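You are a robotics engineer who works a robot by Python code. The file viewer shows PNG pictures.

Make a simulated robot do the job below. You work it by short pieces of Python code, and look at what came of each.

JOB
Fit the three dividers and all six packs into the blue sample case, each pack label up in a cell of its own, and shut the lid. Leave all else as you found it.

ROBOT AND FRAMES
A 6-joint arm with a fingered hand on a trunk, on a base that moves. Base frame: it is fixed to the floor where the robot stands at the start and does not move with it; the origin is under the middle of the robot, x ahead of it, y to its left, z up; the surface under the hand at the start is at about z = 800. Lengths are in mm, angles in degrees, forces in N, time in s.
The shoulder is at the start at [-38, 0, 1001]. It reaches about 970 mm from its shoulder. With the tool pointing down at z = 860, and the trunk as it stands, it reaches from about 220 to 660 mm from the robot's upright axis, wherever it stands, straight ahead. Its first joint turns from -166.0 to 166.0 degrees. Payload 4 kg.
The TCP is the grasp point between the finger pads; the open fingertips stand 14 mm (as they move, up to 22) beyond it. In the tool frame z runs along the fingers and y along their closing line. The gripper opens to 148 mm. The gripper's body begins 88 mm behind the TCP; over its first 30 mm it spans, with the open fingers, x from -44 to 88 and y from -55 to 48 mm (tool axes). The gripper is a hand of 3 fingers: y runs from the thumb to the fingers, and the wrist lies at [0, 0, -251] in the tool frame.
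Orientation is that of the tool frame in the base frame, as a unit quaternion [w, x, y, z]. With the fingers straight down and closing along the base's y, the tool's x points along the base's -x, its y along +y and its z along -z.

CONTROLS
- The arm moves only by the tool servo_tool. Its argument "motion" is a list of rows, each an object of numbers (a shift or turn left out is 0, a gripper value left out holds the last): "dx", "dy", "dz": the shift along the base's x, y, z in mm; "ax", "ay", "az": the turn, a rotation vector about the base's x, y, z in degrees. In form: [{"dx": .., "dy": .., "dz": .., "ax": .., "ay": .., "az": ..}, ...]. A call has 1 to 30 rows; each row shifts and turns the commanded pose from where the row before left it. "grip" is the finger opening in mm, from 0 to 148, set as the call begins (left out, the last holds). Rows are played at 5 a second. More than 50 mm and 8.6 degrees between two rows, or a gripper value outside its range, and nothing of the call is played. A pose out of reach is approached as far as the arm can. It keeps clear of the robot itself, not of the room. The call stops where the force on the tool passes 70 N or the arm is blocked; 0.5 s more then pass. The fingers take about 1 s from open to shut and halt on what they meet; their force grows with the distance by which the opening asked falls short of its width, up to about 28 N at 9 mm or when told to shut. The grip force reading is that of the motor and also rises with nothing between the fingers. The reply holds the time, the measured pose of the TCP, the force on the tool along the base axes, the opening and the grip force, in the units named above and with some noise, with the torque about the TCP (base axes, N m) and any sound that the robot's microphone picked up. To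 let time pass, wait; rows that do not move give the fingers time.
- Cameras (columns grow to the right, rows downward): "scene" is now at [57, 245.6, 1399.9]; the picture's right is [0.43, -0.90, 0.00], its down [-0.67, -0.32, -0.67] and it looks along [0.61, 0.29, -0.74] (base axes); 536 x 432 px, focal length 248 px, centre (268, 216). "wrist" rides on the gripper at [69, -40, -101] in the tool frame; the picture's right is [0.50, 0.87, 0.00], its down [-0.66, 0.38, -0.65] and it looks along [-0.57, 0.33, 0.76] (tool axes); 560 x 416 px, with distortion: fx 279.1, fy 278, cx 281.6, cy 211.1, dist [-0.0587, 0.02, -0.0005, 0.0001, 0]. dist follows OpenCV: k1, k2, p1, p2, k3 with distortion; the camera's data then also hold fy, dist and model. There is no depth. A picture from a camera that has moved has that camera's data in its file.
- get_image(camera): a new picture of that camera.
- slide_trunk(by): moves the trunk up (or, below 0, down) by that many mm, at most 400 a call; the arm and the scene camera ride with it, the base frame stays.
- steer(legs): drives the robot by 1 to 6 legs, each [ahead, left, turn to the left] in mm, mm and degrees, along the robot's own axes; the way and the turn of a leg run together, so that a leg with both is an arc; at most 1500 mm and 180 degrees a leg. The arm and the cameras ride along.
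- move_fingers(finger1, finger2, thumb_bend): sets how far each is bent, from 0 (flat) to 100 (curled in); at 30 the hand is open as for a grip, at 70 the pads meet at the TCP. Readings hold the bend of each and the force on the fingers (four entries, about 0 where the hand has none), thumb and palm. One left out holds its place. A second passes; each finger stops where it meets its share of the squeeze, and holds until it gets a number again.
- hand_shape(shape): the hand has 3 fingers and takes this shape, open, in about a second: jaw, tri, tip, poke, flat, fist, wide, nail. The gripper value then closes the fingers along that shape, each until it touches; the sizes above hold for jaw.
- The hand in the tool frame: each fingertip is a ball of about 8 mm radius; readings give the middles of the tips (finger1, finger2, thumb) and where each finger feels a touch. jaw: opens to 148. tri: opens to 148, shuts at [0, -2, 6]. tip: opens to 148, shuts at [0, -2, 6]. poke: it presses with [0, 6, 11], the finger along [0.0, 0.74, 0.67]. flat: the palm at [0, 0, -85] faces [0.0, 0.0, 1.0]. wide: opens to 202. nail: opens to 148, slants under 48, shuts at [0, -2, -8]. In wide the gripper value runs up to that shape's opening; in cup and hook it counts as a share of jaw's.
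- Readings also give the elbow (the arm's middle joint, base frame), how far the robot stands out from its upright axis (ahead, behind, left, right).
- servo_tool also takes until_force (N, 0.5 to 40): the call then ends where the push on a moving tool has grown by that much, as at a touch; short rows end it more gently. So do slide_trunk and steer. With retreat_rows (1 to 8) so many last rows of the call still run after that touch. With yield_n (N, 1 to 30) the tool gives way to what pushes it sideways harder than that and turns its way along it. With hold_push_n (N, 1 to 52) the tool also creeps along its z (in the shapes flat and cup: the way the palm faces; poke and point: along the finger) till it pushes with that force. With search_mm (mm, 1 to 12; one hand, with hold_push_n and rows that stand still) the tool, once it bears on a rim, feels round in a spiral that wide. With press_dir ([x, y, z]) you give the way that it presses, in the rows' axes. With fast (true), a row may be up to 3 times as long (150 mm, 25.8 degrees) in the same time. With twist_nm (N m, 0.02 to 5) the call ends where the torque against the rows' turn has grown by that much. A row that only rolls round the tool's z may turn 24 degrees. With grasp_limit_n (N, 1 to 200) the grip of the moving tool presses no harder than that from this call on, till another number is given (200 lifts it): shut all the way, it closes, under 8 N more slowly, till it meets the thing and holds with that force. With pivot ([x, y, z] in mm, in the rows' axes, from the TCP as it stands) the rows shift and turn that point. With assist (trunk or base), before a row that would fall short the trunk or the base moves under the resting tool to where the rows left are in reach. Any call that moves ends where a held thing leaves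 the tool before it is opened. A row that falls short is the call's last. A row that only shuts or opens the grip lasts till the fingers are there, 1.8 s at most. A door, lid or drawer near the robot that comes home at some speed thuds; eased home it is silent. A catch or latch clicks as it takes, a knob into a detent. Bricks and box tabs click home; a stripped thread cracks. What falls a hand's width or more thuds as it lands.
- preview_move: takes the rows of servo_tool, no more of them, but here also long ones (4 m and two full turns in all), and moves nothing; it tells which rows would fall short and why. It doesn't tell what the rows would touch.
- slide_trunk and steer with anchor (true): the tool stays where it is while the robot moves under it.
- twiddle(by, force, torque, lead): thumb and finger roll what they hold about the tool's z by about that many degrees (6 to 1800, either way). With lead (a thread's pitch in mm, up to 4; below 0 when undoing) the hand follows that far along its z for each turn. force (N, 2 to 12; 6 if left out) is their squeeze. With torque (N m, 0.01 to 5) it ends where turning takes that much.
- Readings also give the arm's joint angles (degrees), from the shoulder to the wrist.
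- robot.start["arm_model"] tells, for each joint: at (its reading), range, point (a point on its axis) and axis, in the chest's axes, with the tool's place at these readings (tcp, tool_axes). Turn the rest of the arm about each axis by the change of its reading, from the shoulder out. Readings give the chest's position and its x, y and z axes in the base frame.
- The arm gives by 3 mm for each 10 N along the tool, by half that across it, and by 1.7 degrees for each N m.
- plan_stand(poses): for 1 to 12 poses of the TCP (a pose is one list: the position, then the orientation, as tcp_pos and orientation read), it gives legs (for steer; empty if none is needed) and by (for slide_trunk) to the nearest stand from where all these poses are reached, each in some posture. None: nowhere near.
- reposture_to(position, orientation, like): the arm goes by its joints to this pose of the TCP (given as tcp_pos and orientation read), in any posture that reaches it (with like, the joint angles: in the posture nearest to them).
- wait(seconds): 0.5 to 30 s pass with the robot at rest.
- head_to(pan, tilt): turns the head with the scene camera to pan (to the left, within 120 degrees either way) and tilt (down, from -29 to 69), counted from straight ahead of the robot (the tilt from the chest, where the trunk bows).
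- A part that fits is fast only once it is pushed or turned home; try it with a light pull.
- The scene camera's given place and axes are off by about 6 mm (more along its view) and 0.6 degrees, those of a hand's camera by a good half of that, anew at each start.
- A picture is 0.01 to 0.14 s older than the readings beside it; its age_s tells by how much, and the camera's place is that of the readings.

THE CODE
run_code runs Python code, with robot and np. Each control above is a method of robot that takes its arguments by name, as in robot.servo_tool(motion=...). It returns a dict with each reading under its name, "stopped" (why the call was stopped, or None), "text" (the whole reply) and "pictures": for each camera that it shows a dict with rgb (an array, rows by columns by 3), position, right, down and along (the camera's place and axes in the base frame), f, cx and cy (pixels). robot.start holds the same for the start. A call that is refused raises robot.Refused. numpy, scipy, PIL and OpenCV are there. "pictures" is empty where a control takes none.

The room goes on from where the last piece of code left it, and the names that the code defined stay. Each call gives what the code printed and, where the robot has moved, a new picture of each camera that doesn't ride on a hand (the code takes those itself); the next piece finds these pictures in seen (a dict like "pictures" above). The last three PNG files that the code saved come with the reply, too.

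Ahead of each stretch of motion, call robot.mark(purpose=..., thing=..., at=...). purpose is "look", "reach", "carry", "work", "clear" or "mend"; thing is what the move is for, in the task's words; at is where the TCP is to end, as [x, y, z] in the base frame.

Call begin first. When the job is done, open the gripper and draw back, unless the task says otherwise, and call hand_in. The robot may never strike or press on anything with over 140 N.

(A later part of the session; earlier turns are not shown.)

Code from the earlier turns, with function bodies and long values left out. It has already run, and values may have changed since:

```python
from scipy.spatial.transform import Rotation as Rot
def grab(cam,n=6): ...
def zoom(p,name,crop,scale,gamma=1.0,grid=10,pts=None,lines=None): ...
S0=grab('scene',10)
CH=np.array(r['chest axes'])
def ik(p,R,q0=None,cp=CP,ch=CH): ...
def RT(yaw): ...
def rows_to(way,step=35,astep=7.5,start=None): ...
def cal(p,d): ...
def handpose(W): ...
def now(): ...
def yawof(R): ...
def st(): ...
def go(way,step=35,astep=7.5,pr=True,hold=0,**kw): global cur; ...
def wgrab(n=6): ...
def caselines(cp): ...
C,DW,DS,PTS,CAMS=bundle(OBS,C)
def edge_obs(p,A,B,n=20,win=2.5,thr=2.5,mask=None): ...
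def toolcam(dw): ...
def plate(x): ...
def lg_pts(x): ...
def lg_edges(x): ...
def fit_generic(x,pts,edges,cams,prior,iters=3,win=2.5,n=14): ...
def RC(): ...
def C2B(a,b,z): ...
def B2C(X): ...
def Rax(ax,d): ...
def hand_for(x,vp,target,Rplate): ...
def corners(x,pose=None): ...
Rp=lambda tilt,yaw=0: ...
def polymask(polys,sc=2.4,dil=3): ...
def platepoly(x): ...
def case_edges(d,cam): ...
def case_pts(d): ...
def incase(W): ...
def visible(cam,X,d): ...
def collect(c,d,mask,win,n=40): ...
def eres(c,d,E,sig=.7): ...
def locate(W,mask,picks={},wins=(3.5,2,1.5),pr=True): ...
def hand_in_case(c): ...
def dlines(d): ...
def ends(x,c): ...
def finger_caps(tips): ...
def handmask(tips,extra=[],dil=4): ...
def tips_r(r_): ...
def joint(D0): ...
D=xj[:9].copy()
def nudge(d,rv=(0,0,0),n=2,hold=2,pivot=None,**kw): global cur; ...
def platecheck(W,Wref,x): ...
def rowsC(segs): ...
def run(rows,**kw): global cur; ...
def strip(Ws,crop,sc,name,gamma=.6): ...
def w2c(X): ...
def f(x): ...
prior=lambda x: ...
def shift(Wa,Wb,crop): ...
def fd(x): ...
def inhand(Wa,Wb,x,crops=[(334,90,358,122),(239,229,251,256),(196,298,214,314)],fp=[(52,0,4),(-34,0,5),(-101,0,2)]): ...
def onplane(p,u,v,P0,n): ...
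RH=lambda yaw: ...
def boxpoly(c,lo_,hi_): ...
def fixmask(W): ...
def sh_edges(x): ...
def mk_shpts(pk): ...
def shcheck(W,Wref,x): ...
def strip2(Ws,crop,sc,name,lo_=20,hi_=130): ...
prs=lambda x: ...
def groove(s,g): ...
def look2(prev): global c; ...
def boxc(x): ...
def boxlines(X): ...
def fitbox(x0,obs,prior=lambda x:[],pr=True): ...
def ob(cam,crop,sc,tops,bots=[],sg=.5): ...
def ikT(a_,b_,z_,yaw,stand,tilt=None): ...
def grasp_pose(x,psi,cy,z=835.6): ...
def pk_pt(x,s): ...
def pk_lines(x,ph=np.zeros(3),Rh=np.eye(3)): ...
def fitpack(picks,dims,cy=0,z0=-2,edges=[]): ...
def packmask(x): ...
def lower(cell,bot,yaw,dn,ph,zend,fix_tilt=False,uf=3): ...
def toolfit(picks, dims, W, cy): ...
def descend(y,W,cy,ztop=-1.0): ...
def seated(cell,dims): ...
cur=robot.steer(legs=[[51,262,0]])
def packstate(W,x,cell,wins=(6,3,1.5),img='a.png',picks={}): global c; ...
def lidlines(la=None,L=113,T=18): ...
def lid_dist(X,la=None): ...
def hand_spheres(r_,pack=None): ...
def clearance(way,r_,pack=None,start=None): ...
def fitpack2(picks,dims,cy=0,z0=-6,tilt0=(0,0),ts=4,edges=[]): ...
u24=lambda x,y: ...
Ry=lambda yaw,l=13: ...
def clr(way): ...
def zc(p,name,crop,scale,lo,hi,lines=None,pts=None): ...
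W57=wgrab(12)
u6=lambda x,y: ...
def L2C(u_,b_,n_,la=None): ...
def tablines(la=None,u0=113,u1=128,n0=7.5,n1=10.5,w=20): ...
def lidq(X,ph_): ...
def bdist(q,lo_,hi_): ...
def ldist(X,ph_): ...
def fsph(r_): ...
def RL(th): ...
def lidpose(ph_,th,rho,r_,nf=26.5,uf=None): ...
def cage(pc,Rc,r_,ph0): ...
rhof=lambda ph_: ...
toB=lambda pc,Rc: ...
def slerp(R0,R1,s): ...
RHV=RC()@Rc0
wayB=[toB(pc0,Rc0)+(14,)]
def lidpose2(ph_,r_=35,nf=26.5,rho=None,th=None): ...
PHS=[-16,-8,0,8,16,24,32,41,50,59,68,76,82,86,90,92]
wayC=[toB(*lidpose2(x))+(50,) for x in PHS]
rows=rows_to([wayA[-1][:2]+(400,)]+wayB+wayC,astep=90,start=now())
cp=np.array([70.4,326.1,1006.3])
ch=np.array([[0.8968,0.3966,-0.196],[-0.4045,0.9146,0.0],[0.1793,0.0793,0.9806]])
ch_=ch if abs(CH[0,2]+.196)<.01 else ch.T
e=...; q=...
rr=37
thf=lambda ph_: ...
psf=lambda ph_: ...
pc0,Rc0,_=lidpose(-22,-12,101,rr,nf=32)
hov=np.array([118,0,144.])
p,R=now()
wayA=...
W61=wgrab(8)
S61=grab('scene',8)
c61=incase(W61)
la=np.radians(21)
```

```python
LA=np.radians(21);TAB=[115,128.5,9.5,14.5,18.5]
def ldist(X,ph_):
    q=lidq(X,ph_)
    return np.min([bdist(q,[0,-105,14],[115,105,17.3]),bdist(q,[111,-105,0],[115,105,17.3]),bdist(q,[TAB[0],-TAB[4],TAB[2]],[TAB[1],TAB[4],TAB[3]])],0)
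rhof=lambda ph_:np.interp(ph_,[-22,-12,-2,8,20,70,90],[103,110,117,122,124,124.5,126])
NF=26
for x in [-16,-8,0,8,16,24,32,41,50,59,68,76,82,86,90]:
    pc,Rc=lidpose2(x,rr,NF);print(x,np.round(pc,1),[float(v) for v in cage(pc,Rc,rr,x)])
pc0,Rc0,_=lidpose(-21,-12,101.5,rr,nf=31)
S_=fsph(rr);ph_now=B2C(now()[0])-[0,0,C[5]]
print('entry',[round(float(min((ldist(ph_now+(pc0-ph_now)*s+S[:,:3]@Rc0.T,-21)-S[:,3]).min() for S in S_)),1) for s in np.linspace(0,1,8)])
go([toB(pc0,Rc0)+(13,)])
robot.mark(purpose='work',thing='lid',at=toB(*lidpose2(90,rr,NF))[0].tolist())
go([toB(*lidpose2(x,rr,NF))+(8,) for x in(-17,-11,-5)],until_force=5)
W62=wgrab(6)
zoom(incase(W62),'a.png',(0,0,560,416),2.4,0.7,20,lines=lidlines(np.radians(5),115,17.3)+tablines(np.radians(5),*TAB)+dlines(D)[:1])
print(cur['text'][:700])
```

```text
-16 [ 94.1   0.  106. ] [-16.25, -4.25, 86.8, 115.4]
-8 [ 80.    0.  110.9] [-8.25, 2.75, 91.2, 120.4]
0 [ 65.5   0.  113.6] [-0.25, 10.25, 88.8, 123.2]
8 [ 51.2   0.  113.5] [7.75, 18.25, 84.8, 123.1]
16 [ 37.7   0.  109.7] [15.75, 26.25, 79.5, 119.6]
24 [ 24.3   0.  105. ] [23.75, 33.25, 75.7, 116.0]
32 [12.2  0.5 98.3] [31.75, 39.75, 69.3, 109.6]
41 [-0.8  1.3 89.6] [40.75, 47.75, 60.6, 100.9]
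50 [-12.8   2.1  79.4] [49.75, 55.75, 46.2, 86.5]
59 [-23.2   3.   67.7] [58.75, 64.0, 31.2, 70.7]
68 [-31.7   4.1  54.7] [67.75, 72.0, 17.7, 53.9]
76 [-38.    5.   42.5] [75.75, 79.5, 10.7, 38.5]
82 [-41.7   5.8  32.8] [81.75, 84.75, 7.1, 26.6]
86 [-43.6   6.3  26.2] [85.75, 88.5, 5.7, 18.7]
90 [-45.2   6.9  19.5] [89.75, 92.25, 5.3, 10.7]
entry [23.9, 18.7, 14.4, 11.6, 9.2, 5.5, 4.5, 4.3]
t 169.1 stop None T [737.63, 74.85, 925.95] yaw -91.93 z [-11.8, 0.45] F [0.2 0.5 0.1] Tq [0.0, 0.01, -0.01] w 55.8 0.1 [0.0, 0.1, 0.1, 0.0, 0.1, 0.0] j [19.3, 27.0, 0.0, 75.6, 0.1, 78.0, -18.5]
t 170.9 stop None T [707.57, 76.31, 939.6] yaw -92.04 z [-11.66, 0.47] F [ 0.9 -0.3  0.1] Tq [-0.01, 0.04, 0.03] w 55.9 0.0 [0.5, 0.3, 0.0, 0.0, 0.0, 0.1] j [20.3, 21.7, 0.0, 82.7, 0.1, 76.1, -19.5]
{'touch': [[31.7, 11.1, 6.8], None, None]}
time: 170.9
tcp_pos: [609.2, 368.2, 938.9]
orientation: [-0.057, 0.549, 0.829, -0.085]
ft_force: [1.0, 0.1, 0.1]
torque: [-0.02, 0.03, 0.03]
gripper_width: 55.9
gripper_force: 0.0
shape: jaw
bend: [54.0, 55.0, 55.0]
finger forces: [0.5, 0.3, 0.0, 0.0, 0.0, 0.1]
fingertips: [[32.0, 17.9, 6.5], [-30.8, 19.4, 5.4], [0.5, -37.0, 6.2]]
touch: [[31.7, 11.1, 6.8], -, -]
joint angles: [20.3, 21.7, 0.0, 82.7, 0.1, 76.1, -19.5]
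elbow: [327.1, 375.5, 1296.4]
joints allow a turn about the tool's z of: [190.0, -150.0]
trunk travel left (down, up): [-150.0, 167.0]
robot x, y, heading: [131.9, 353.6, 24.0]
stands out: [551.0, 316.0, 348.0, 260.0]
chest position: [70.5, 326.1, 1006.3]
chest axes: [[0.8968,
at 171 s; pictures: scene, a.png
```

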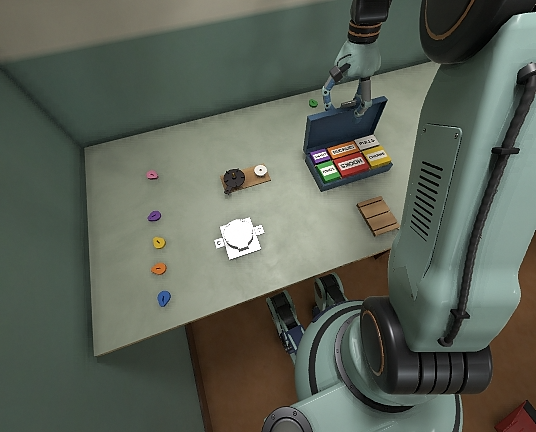

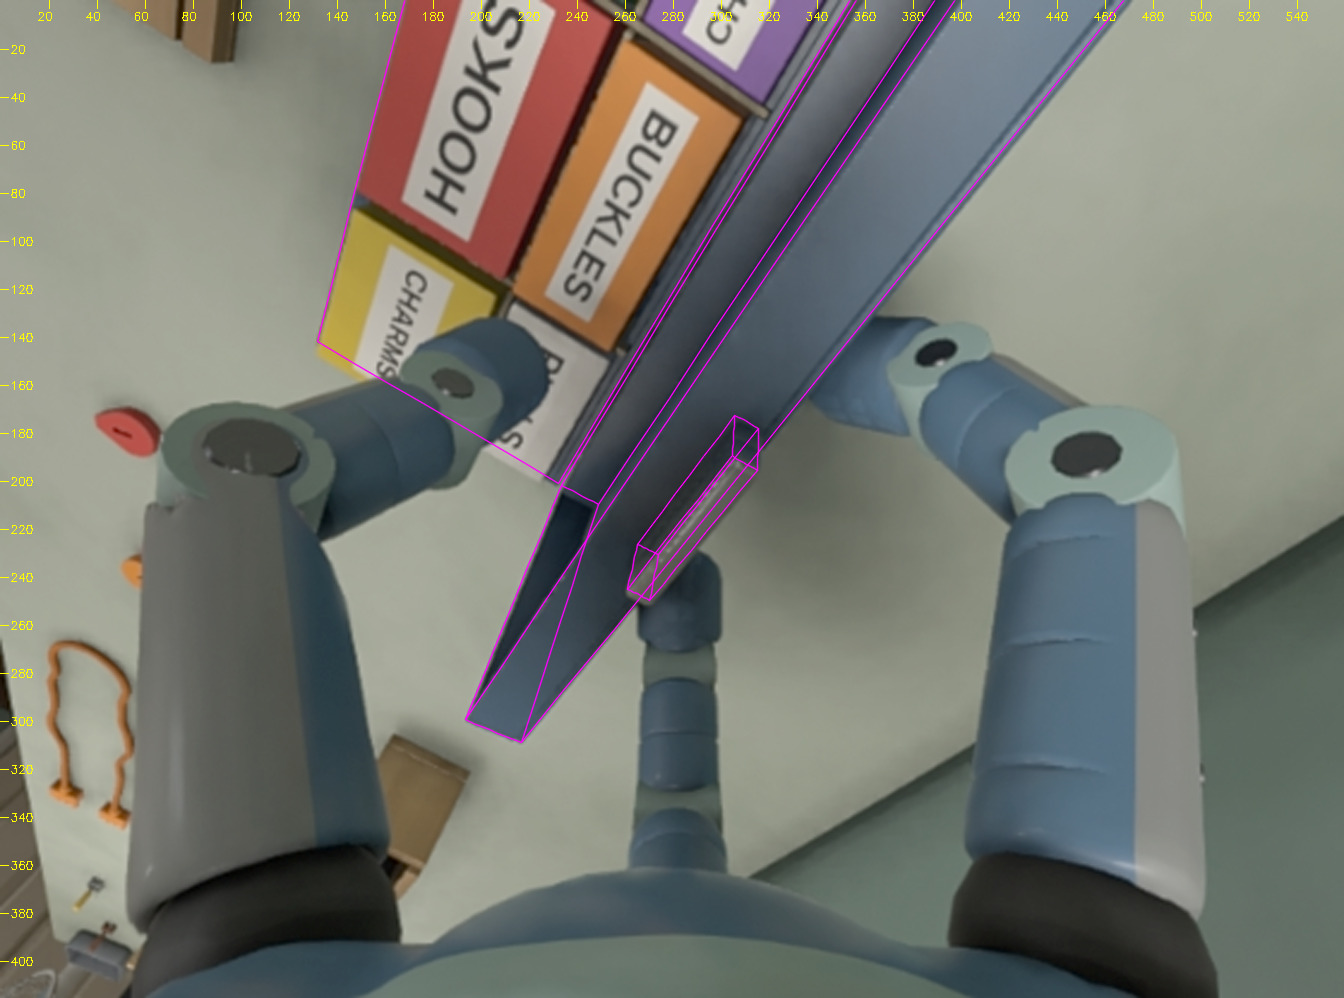

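```python
PHS=[0,6,12,18,24,30,36,42,48,54,60,65,70,74,77,79.5,81]
wayC=[toB(*lidpose2(x,rr,NF))+(50,) for x in PHS]
rows=rows_to(wayC,astep=8.5,start=now());print(len(rows),robot.preview_move(motion=rows)['text'][:100])
run(rows+[{}])
W63=wgrab(6)
la=np.radians(-82)
zoom(incase(W63),'a.png',(0,0,560,416),2.4,0.7,20,lines=lidlines(la,115,17.3)+tablines(la,*TAB)+dlines(D)[:1])
S63=grab('scene',8)
zoom(cal(S63,DS),'b.png',(285,100,415,230),8,0.8,10)
print(cur['text'][:700]);print(np.round(B2C(now()[0])-[0,0,C[5]],1),lidpose2(81,rr,NF)[0])
```

```text
17 every row is in reach
fingertips at the last pose, as now bent (base frame): [[496.0, 366.0, 867.0],
t 175.0 stop None T [591.09, 87.71, 861.49] yaw -80.05 z [29.89, 8.22] F [-1.5 -0.7 -1. ] Tq [-0.0, -0.01, 0.0] w 55.8 0.0 [0.0, 0.0, 0.0, 0.0, 1.4, 0.0] j [43.9, 4.1, 0.0, 139.3, 77.4, 36.3, -122.5]
{'touch': [None, None, [-0.7, -33.5, -2.9]]}
time: 175.0
tcp_pos: [500.5, 329.8, 861.5]
orientation: [0.107, 0.437, 0.855, 0.26]
ft_force: [-1.1, -1.3, -1.0]
torque: [0.0, -0.01, 0.0]
gripper_width: 55.8
gripper_force: 0.0
shape: jaw
bend: [55.0, 55.0, 55.0]
finger forces: [0.0, 0.0, 0.0, 0.0, 1.4, 0.0]
fingertips: [[31.2, 18.7, 6.9], [-30.8, 19.4, 5.4], [-0.2, -38.2, 6.6]]
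touch: [-, -, [-0.7, -33.5, -2.9]]
joint angles: [43.9, 4.1, 0.0, 139.3, 77.4, 36.3, -122.5]
elbow: [221.3, 345.3, 1354.5]
joints allow a turn about the tool's z of: [290.0, -50.0]
trunk travel left (down, up): [-150.0, 167.0]
robot x, y, heading: [131.8, 353.6, 24.0]
stands out: [368.0, 316.0, 348.0, 267.0]
chest position: [70.3, 326.0, 1006.3]
chest axes: [[0.8968
[-41.8   6.5  34.6] [-41.1   5.7  34.5]
at 175 s; pictures: scene, a.png, b.png
```

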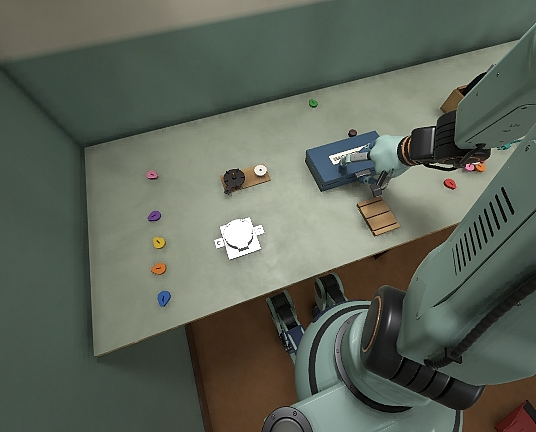

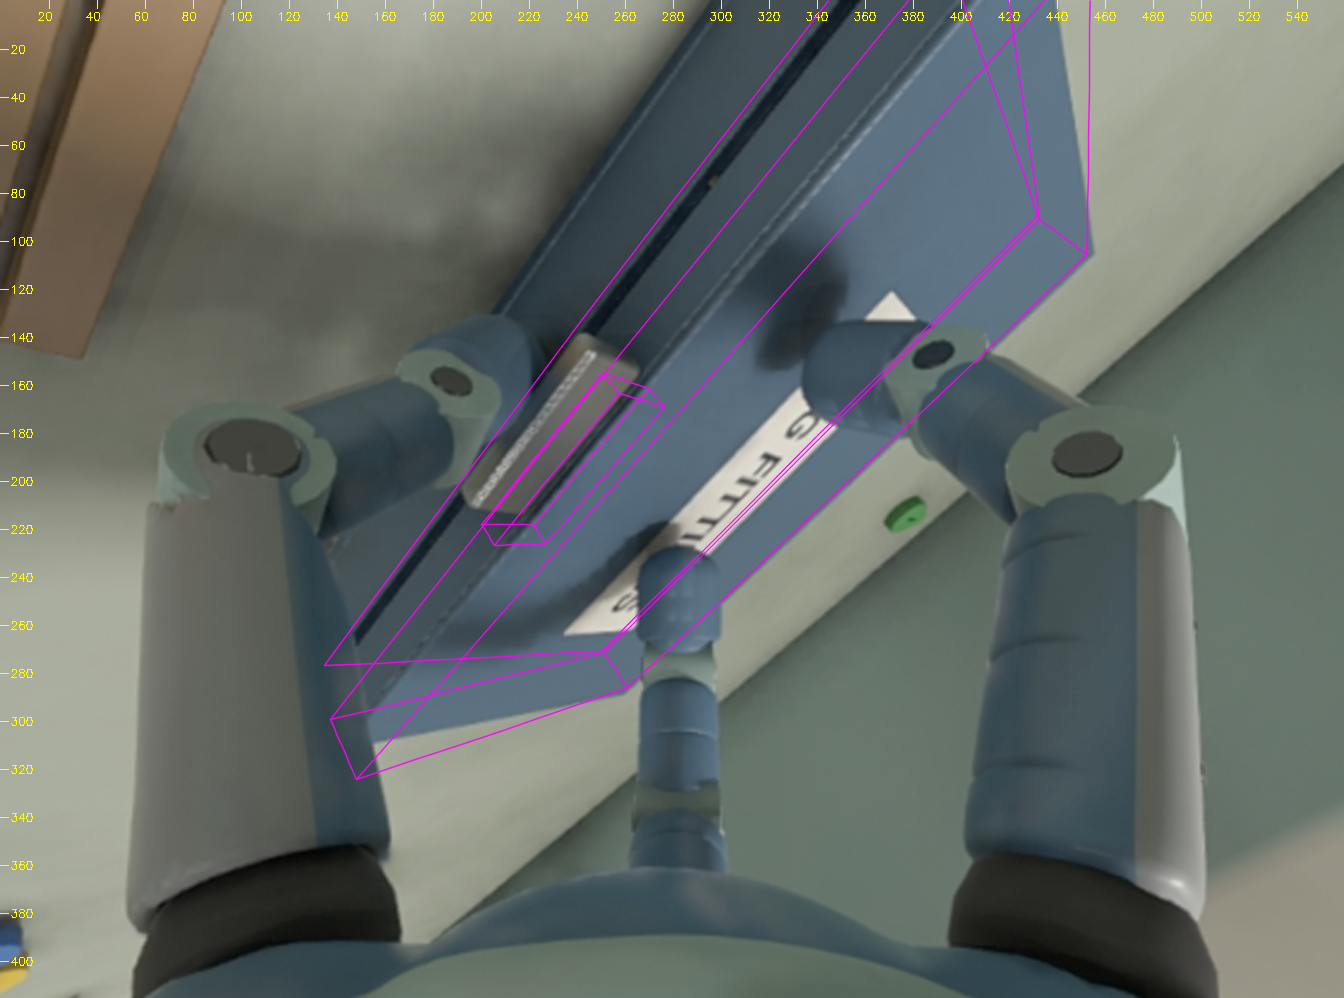

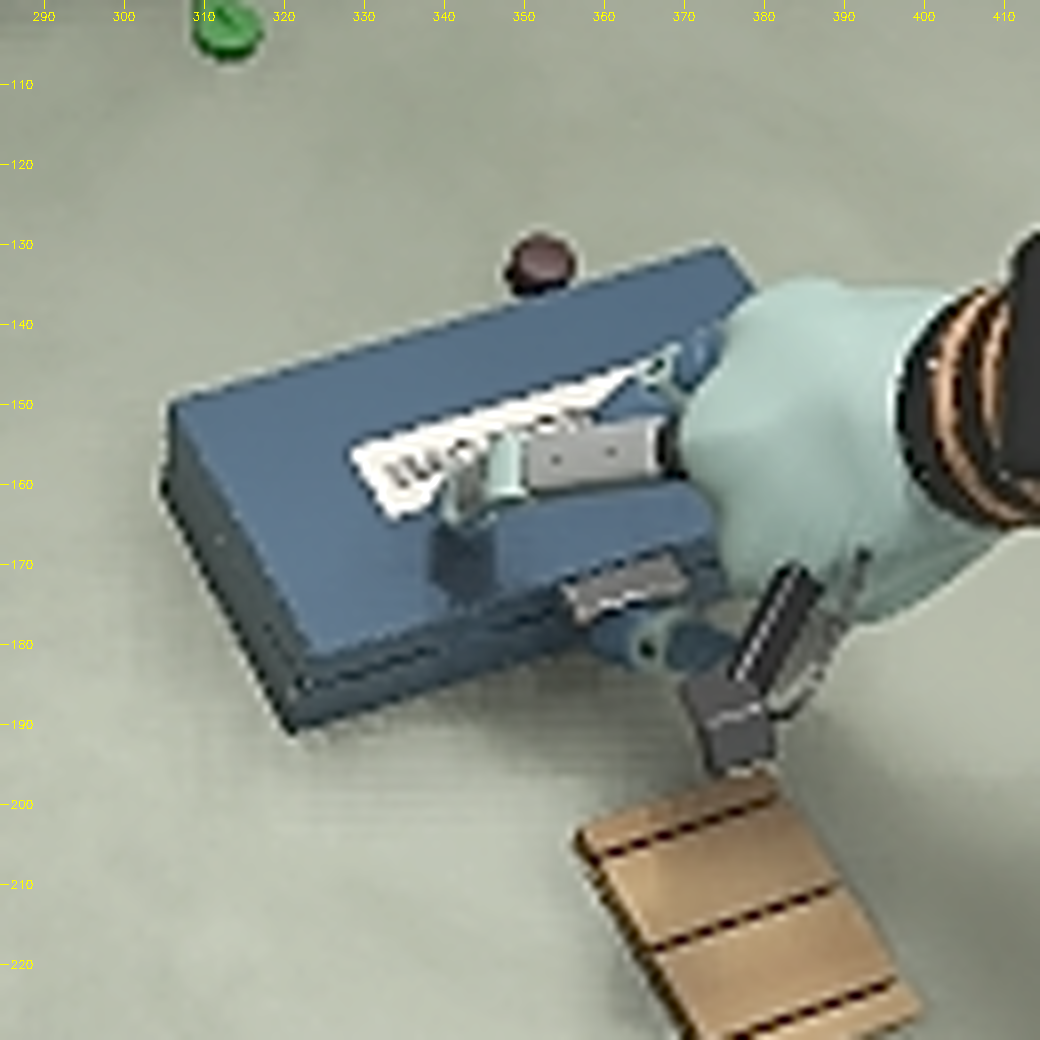

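```python
Fm=now()[1]@np.array([0,19,6])
run(rowsC([([-0.5,0,-8.5],[0,-1.5,0],3),([0,0,-8],[0,0,0],4),([0,0,0],[0,0,0],1)]),until_force=6,pivot=Fm.tolist())
print(cur['text'][:900]);print(np.round(B2C(now()[0])-[0,0,C[5]],1))
W64=wgrab(6)
la=np.radians(-90)
zoom(incase(W64),'a.png',(0,0,560,416),2.4,0.7,20)
zoom(incase(W64),'c.png',(0,0,560,416),2.4,0.7,20,lines=lidlines(la,115,17.3)+tablines(la,*TAB)+dlines(D)[:1])
S64=grab('scene',8)
zoom(cal(S64,DS),'b.png',(285,100,415,230),8,0.7,10)
```

```text
t 176.7 stop stopped in row 6: the force on the tool changed by as much as was asked; the commanded pose now lies on the row's line, as far along as the tool got T [591.16, 86.95, 853.43] yaw -79.52 z [31.48, 7.83] F [-0.8 -0.7  2.2] Tq [-0.07, -0.04, -0.02] w 57.3 0.0 [0.0, 1.5, 0.0, 0.1, 0.2, 0.0] j [44.4, 5.5, 0.0, 140.8, 84.0, 36.6, -130.4]
{'touch': [None, [-34.0, 15.0, 14.6], None], 'heard': 'click', 'stopped in row 6': "the force on the tool changed by as much as was asked; the commanded pose now lies on the row's line, as far along as the tool got"}
time: 176.7
tcp_pos: [500.7, 328.7, 852.8]
orientation: [0.119, 0.432, 0.852, 0.269]
ft_force: [-0.4, -1.0, 2.2]
torque: [-0.05, -0.07, -0.02]
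gripper_width: 57.3
gripper_force: 0.0
shape: jaw
bend: [55.0, 54.0, 55.0]
finger forces: [0.0, 1.5, 0.0, 0.1, 0.2, 0.0]
fingertips: [[31.2, 18.7, 6.9], [-31.5, 18.3, 6.2], [0.3, -36.5, 5.9]]
touch: [-, [-34.0, 15.0, 14.6], -]
joint angles: [44.4, 5.5, 0.0, 140.8, 84.0, 36.6, -130.4]
elbow: [232.4, 341.9, 1352.5]
joints allow a turn about the tool's z of: [300.0, -40.0]
trunk travel left (down, up): [-150.0, 167.0]
robot x, y, heading: [131.9, 353.6, 24.0]
stands out: [367.0, 316.0, 348.0, 267.0]
chest position: [70.3, 326.1, 1006.3]
chest axes: [[0.8968, 0.3967, -0.196], [-0.4045, 0.9145, 0.0], [0.1792, 0.0793, 0.9806]]
head pan, tilt: [-19.9, 64.0]
heard: click
stopped in row 6: the force on the tool changed by as much as was asked; the commande
[-41.7   5.7  26.5]
at 177 s; pictures: scene, a.png, c.png, b.png
```

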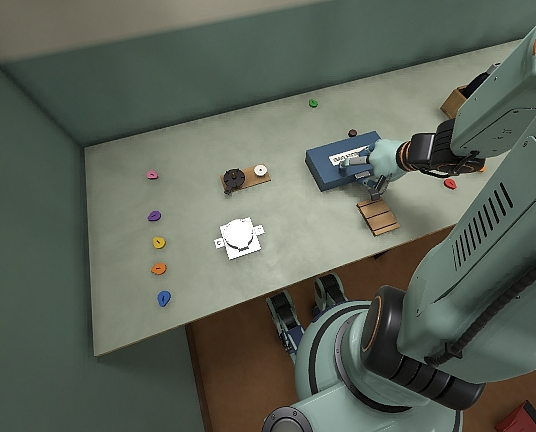

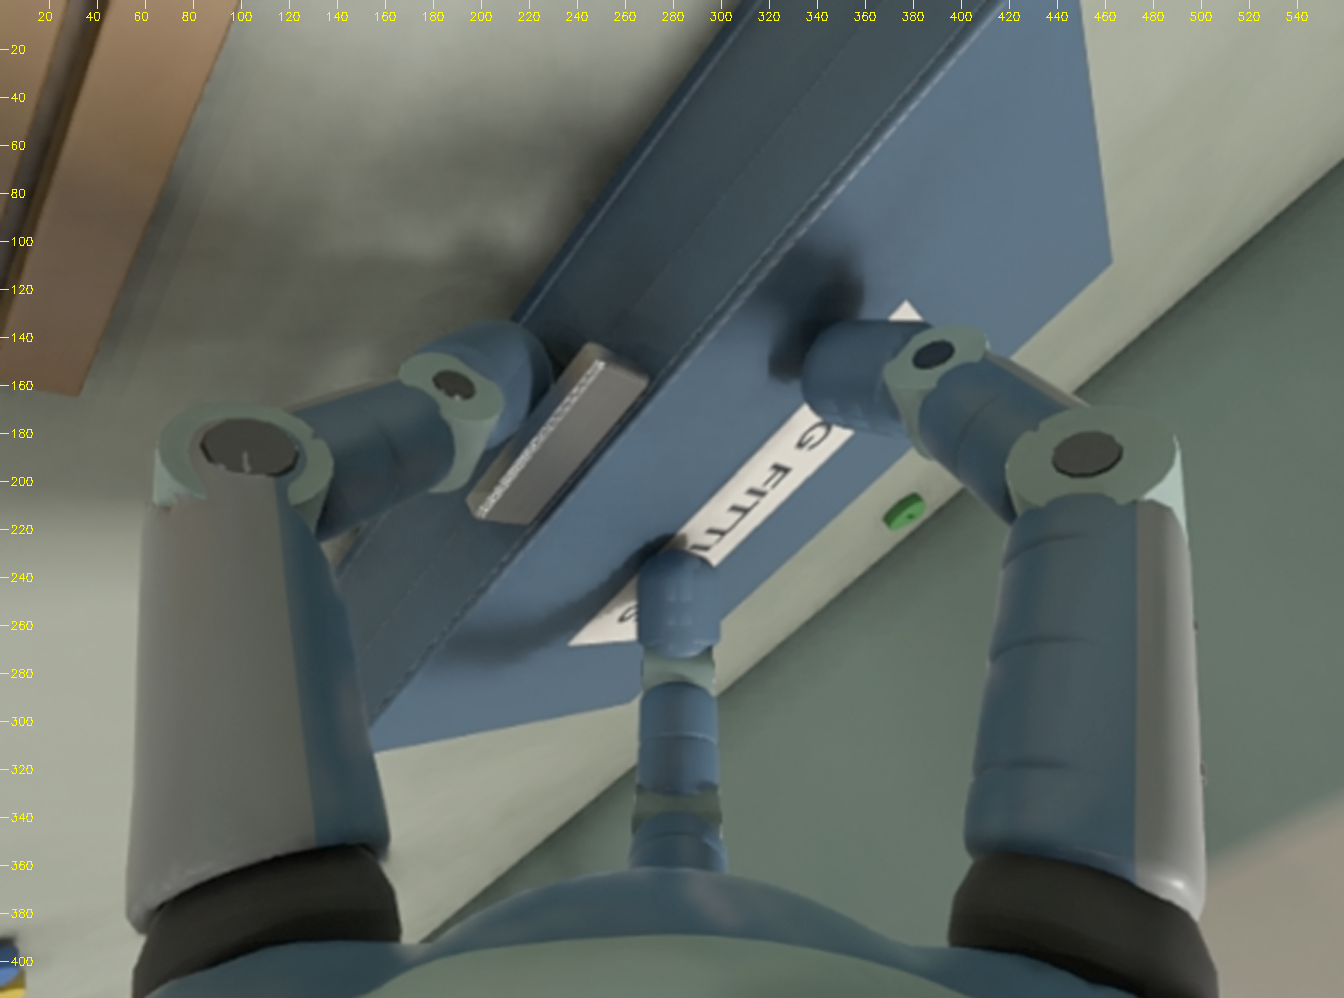

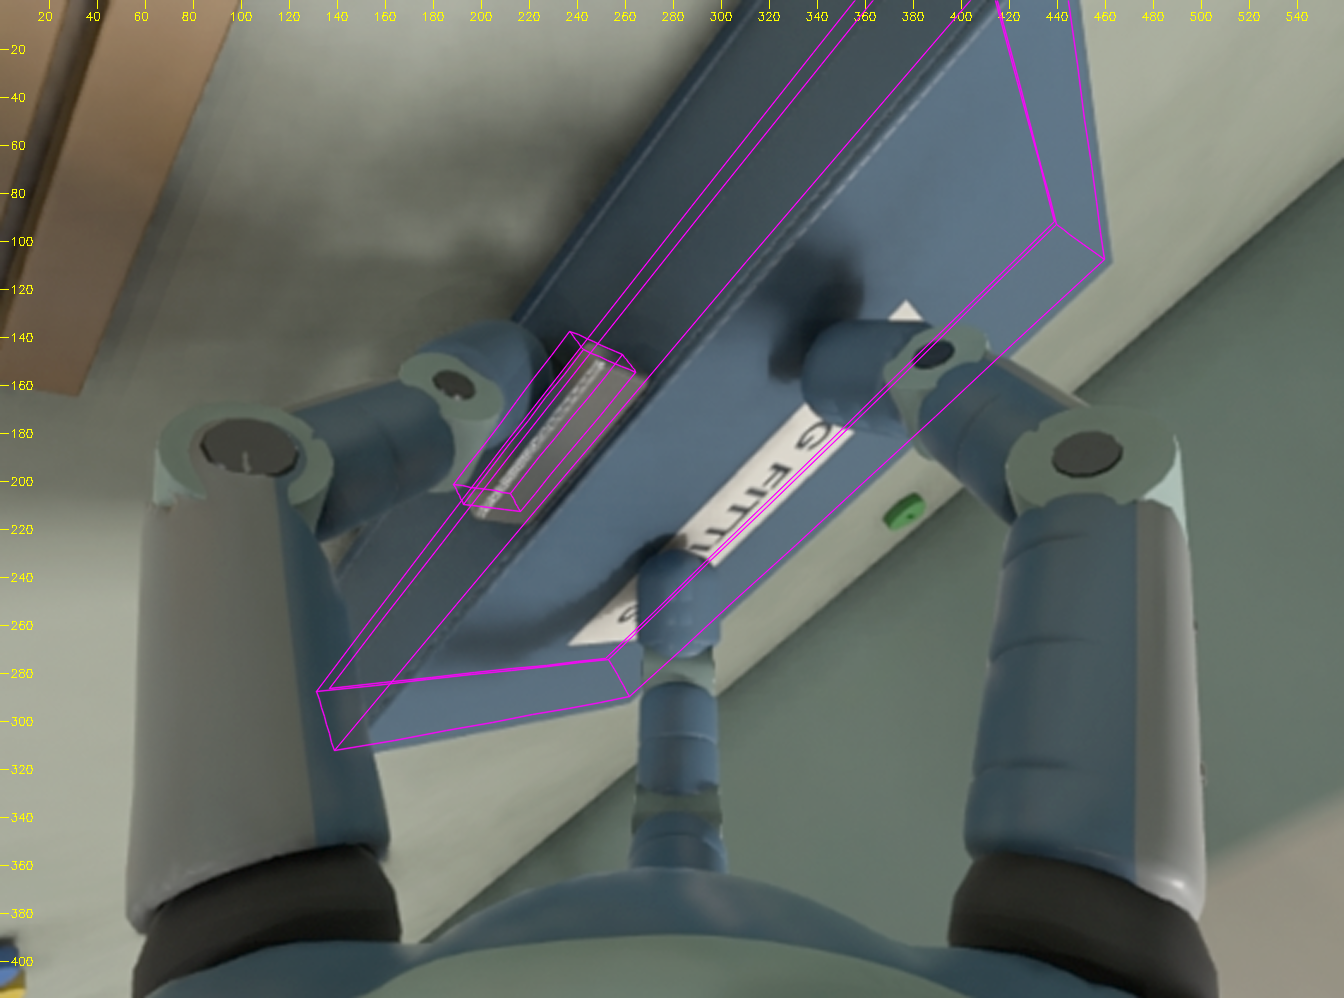

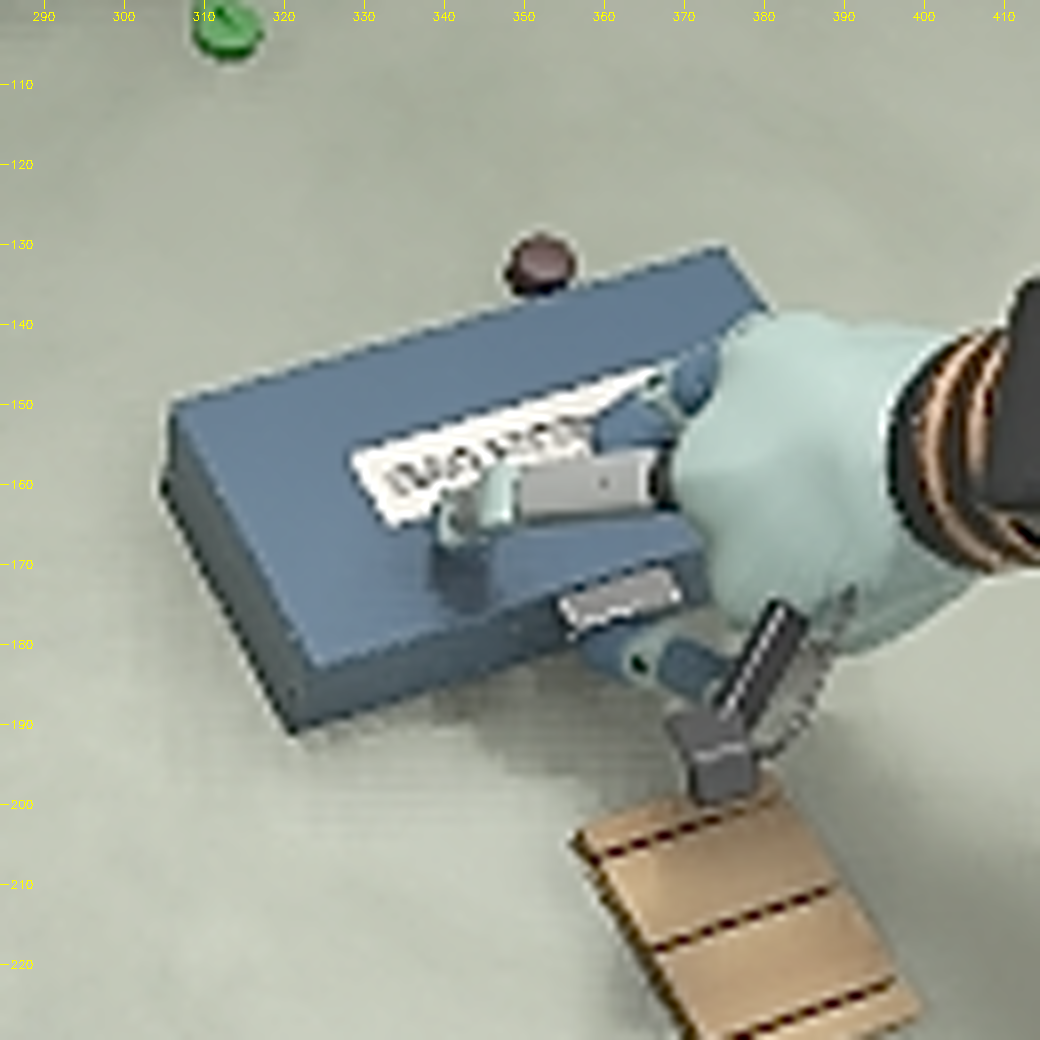

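```python
p,R=now()
RE=RH(-88)
wayD=[(p+RC()@[-6,0,1.5],R,8),(p+RC()@[-12,0,9],R,12),(p+RC()@[-15,0,32],slerp(R,RE,.12),25),(p+RC()@[-22,6,90],slerp(R,RE,.55),30),(p+RC()@[-35,15,150],RE,24)]
S_=fsph(53);pp,RR=p,R
for w in wayD:
    o=[]
    for s in np.linspace(0,1,6):
        P_=B2C(pp+(w[0]-pp)*s)-[0,0,C[5]];Q=RC().T@slerp(RR,w[1],s)
        o.append([min((ldist(P_+S[:,:3]@Q.T,90)-S[:,3]).min() for S in S_[:2]),(ldist(P_+S_[2][:,:3]@Q.T,90)-S_[2][:,3]).min(),((P_+S_[2][:,:3]@Q.T)[:,2]-S_[2][:,3]).min()+27.6])
    print(np.round(np.min(o,0),1));pp,RR=w[:2]
q=np.array([44.4,5.5,140.8,84,36.6,-130.4])
for w in wayD: q,e=ik(w[0],w[1],q0=q,cp=cp,ch=ch_);print(np.round(q,1),round(e,2))
rows=rows_to(wayD,astep=5,start=now());print(len(rows),robot.preview_move(motion=rows)['text'][:200])
```

```text
[ 9.   9.3 10.7]
[10.5 13.4 12.2]
[18.  14.2 19.7]
[39.  20.6 45.7]
[ 90.2  82.8 115.7]
[  45.5    4.7  141.7   83.5   37.2 -130.8] 0.0
[  46.5    3.1  142.2   81.3   37.9 -129.1] 0.0
[  45.1   -1.7  139.8   67.6   36.4 -111.6] 0.0
[ 37.3  -9.3 129.5  27.2  43.4 -60.9] 0.0
[ 29.7 -10.1 116.7   6.2  63.7 -33.1] 0.0
11 every row is in reach
fingertips at the last pose, as now bent (base frame): [[465.0, 365.0, 996.0], [492.0, 309.0, 996.0], [429.0, 315.0, 996.0]]
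at 177 s; pictures: scene
```

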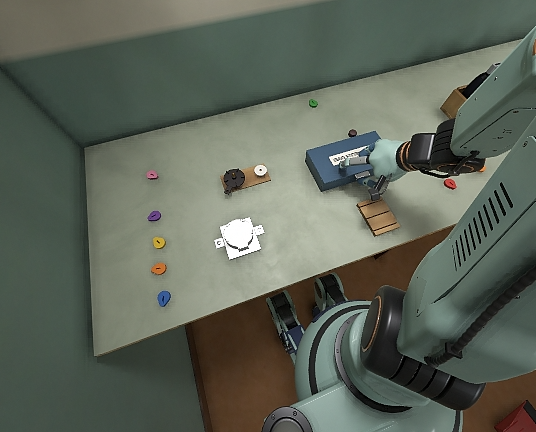

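```python
robot.mark(purpose='clear',thing='lid',at=wayD[-1][0].tolist())
go(wayD,astep=5,grip=90,hold=1)
print(cur['text'][:900])
W65=wgrab(6)
zoom(incase(W65),'a.png',(0,0,560,416),2.4,0.7,20)
S65=grab('scene',8)
zoom(cal(S65,DS),'b.png',(60,40,536,330),2.8,0.8,20)
zoom(S0,'c.png',(0,0,536,432),2.5,0.8,20)
```

```text
t 179.3 stop None T [557.85, 105.03, 1002.91] yaw -89.97 z [-0.24, 0.02] F [0.3 0.5 0.1] Tq [0.0, -0.02, 0.03] w 89.5 0.1 [0.0, 0.0, 0.1, 0.0, 0.0, 0.0] j [29.3, -9.9, 0.0, 116.6, 6.1, 63.8, -32.7]
time: 179.3
tcp_pos: [460.8, 330.0, 1001.7]
orientation: [-0.001, 0.537, 0.844, -0.001]
ft_force: [0.0, 0.6, 0.1]
torque: [0.01, -0.02, 0.03]
gripper_width: 89.5
gripper_force: 0.1
shape: jaw
bend: [46.0, 45.0, 46.0]
finger forces: [0.0, 0.0, 0.1, 0.0, 0.0, 0.0]
fingertips: [[46.0, 26.7, 5.9], [-45.7, 25.9, 6.2], [0.4, -53.5, 6.1]]
joint angles: [29.3, -9.9, 0.0, 116.6, 6.1, 63.8, -32.7]
elbow: [138.1, 371.4, 1371.8]
joints allow a turn about the tool's z of: [200.0, -140.0]
trunk travel left (down, up): [-150.0, 167.0]
robot x, y, heading: [131.9, 353.6, 24.0]
stands out: [349.0, 316.0, 348.0, 260.0]
chest position: [70.3, 326.1, 1006.3]
chest axes: [[0.8968, 0.3966, -0.196], [-0.4045, 0.9146, -0.0001], [0.1792, 0.0793, 0.9806]]
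head pan, tilt: [-19.9, 64.0]
at 179 s; pictures: scene, a.png, b.png, c.png
```

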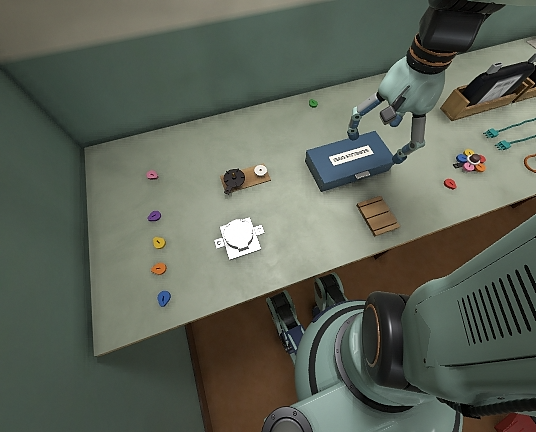

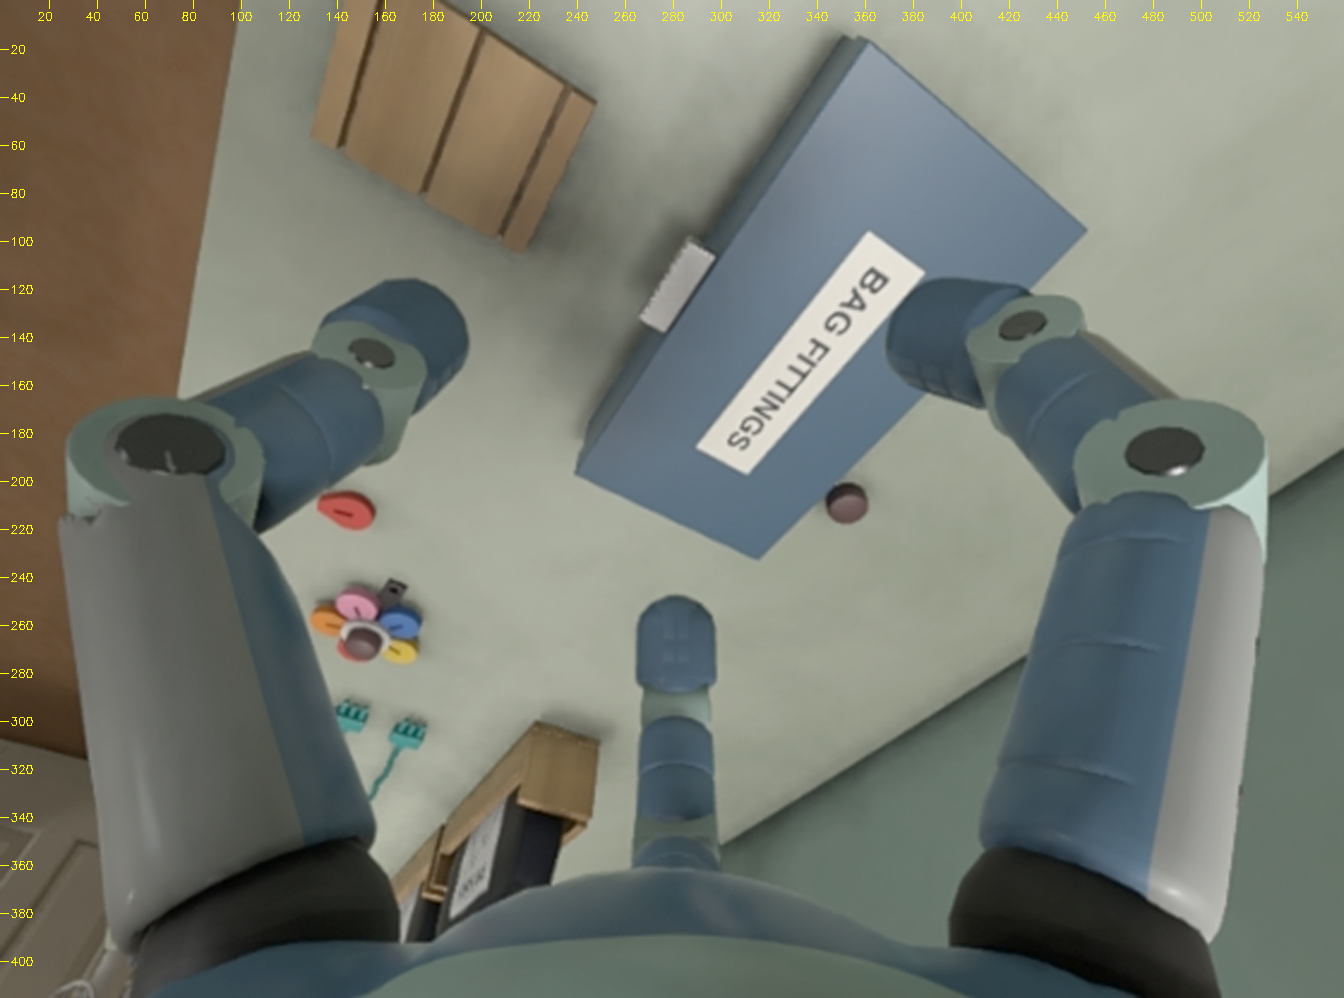

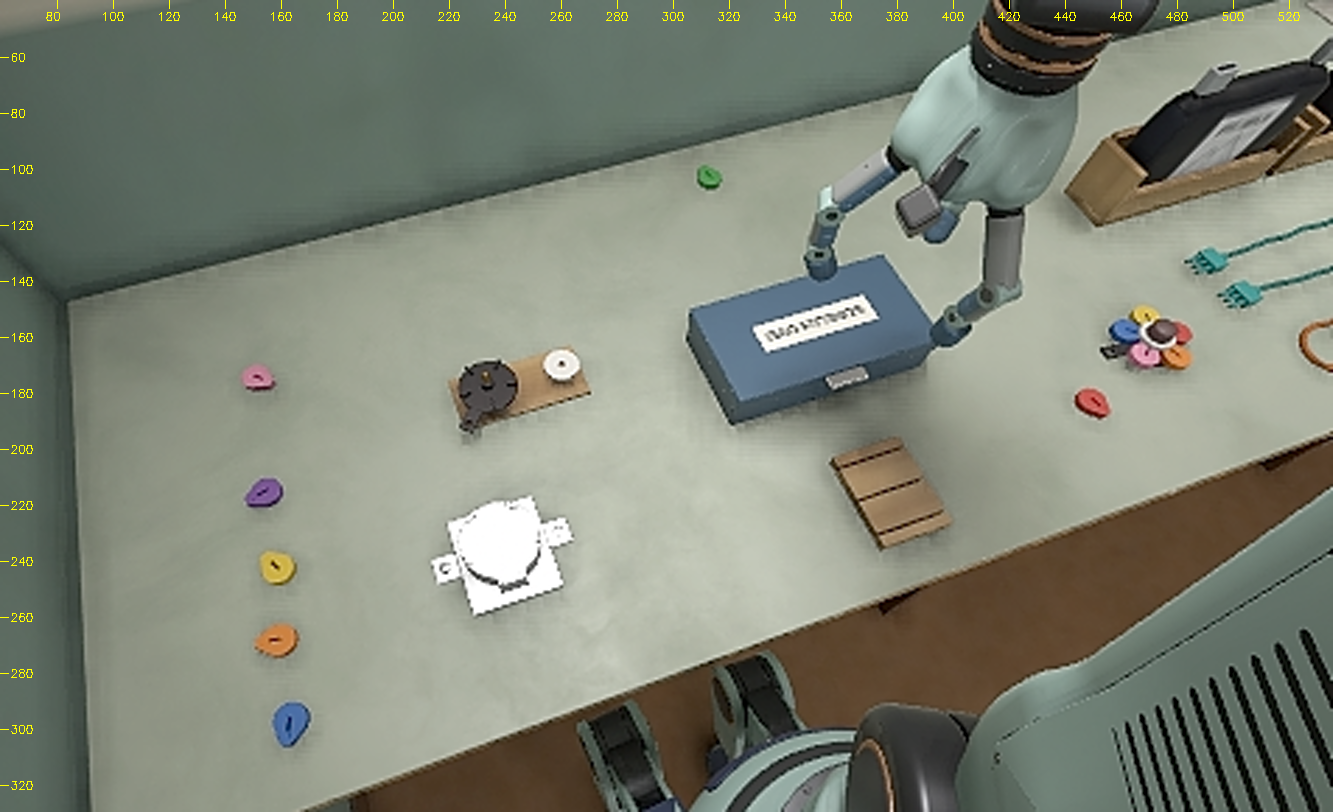

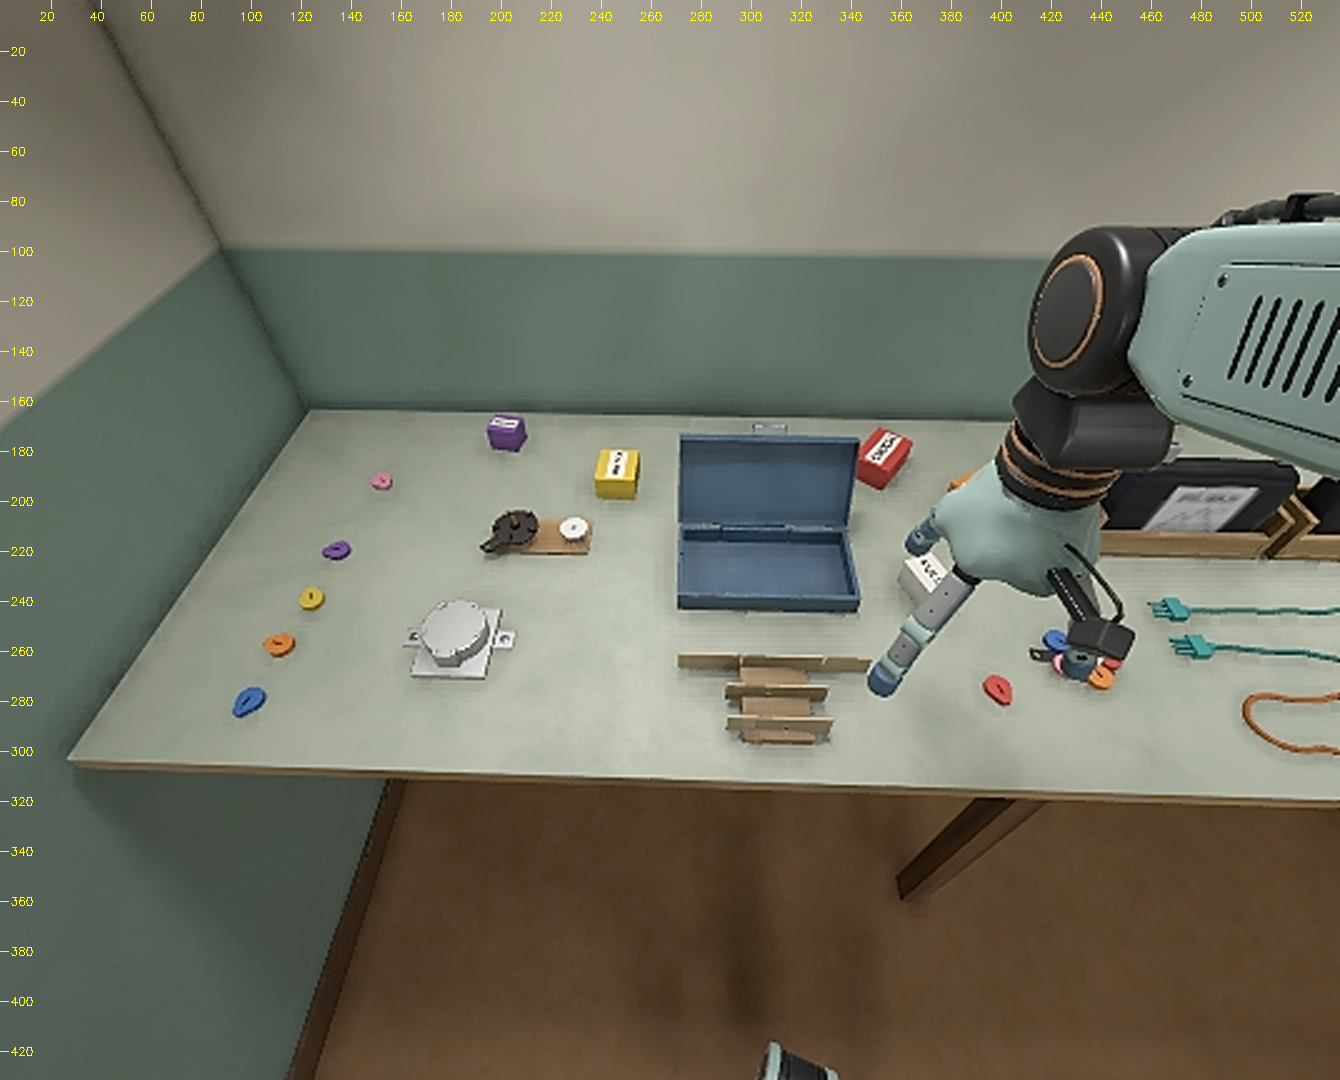

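Request:
hand_in()

```text
Handed in.
```

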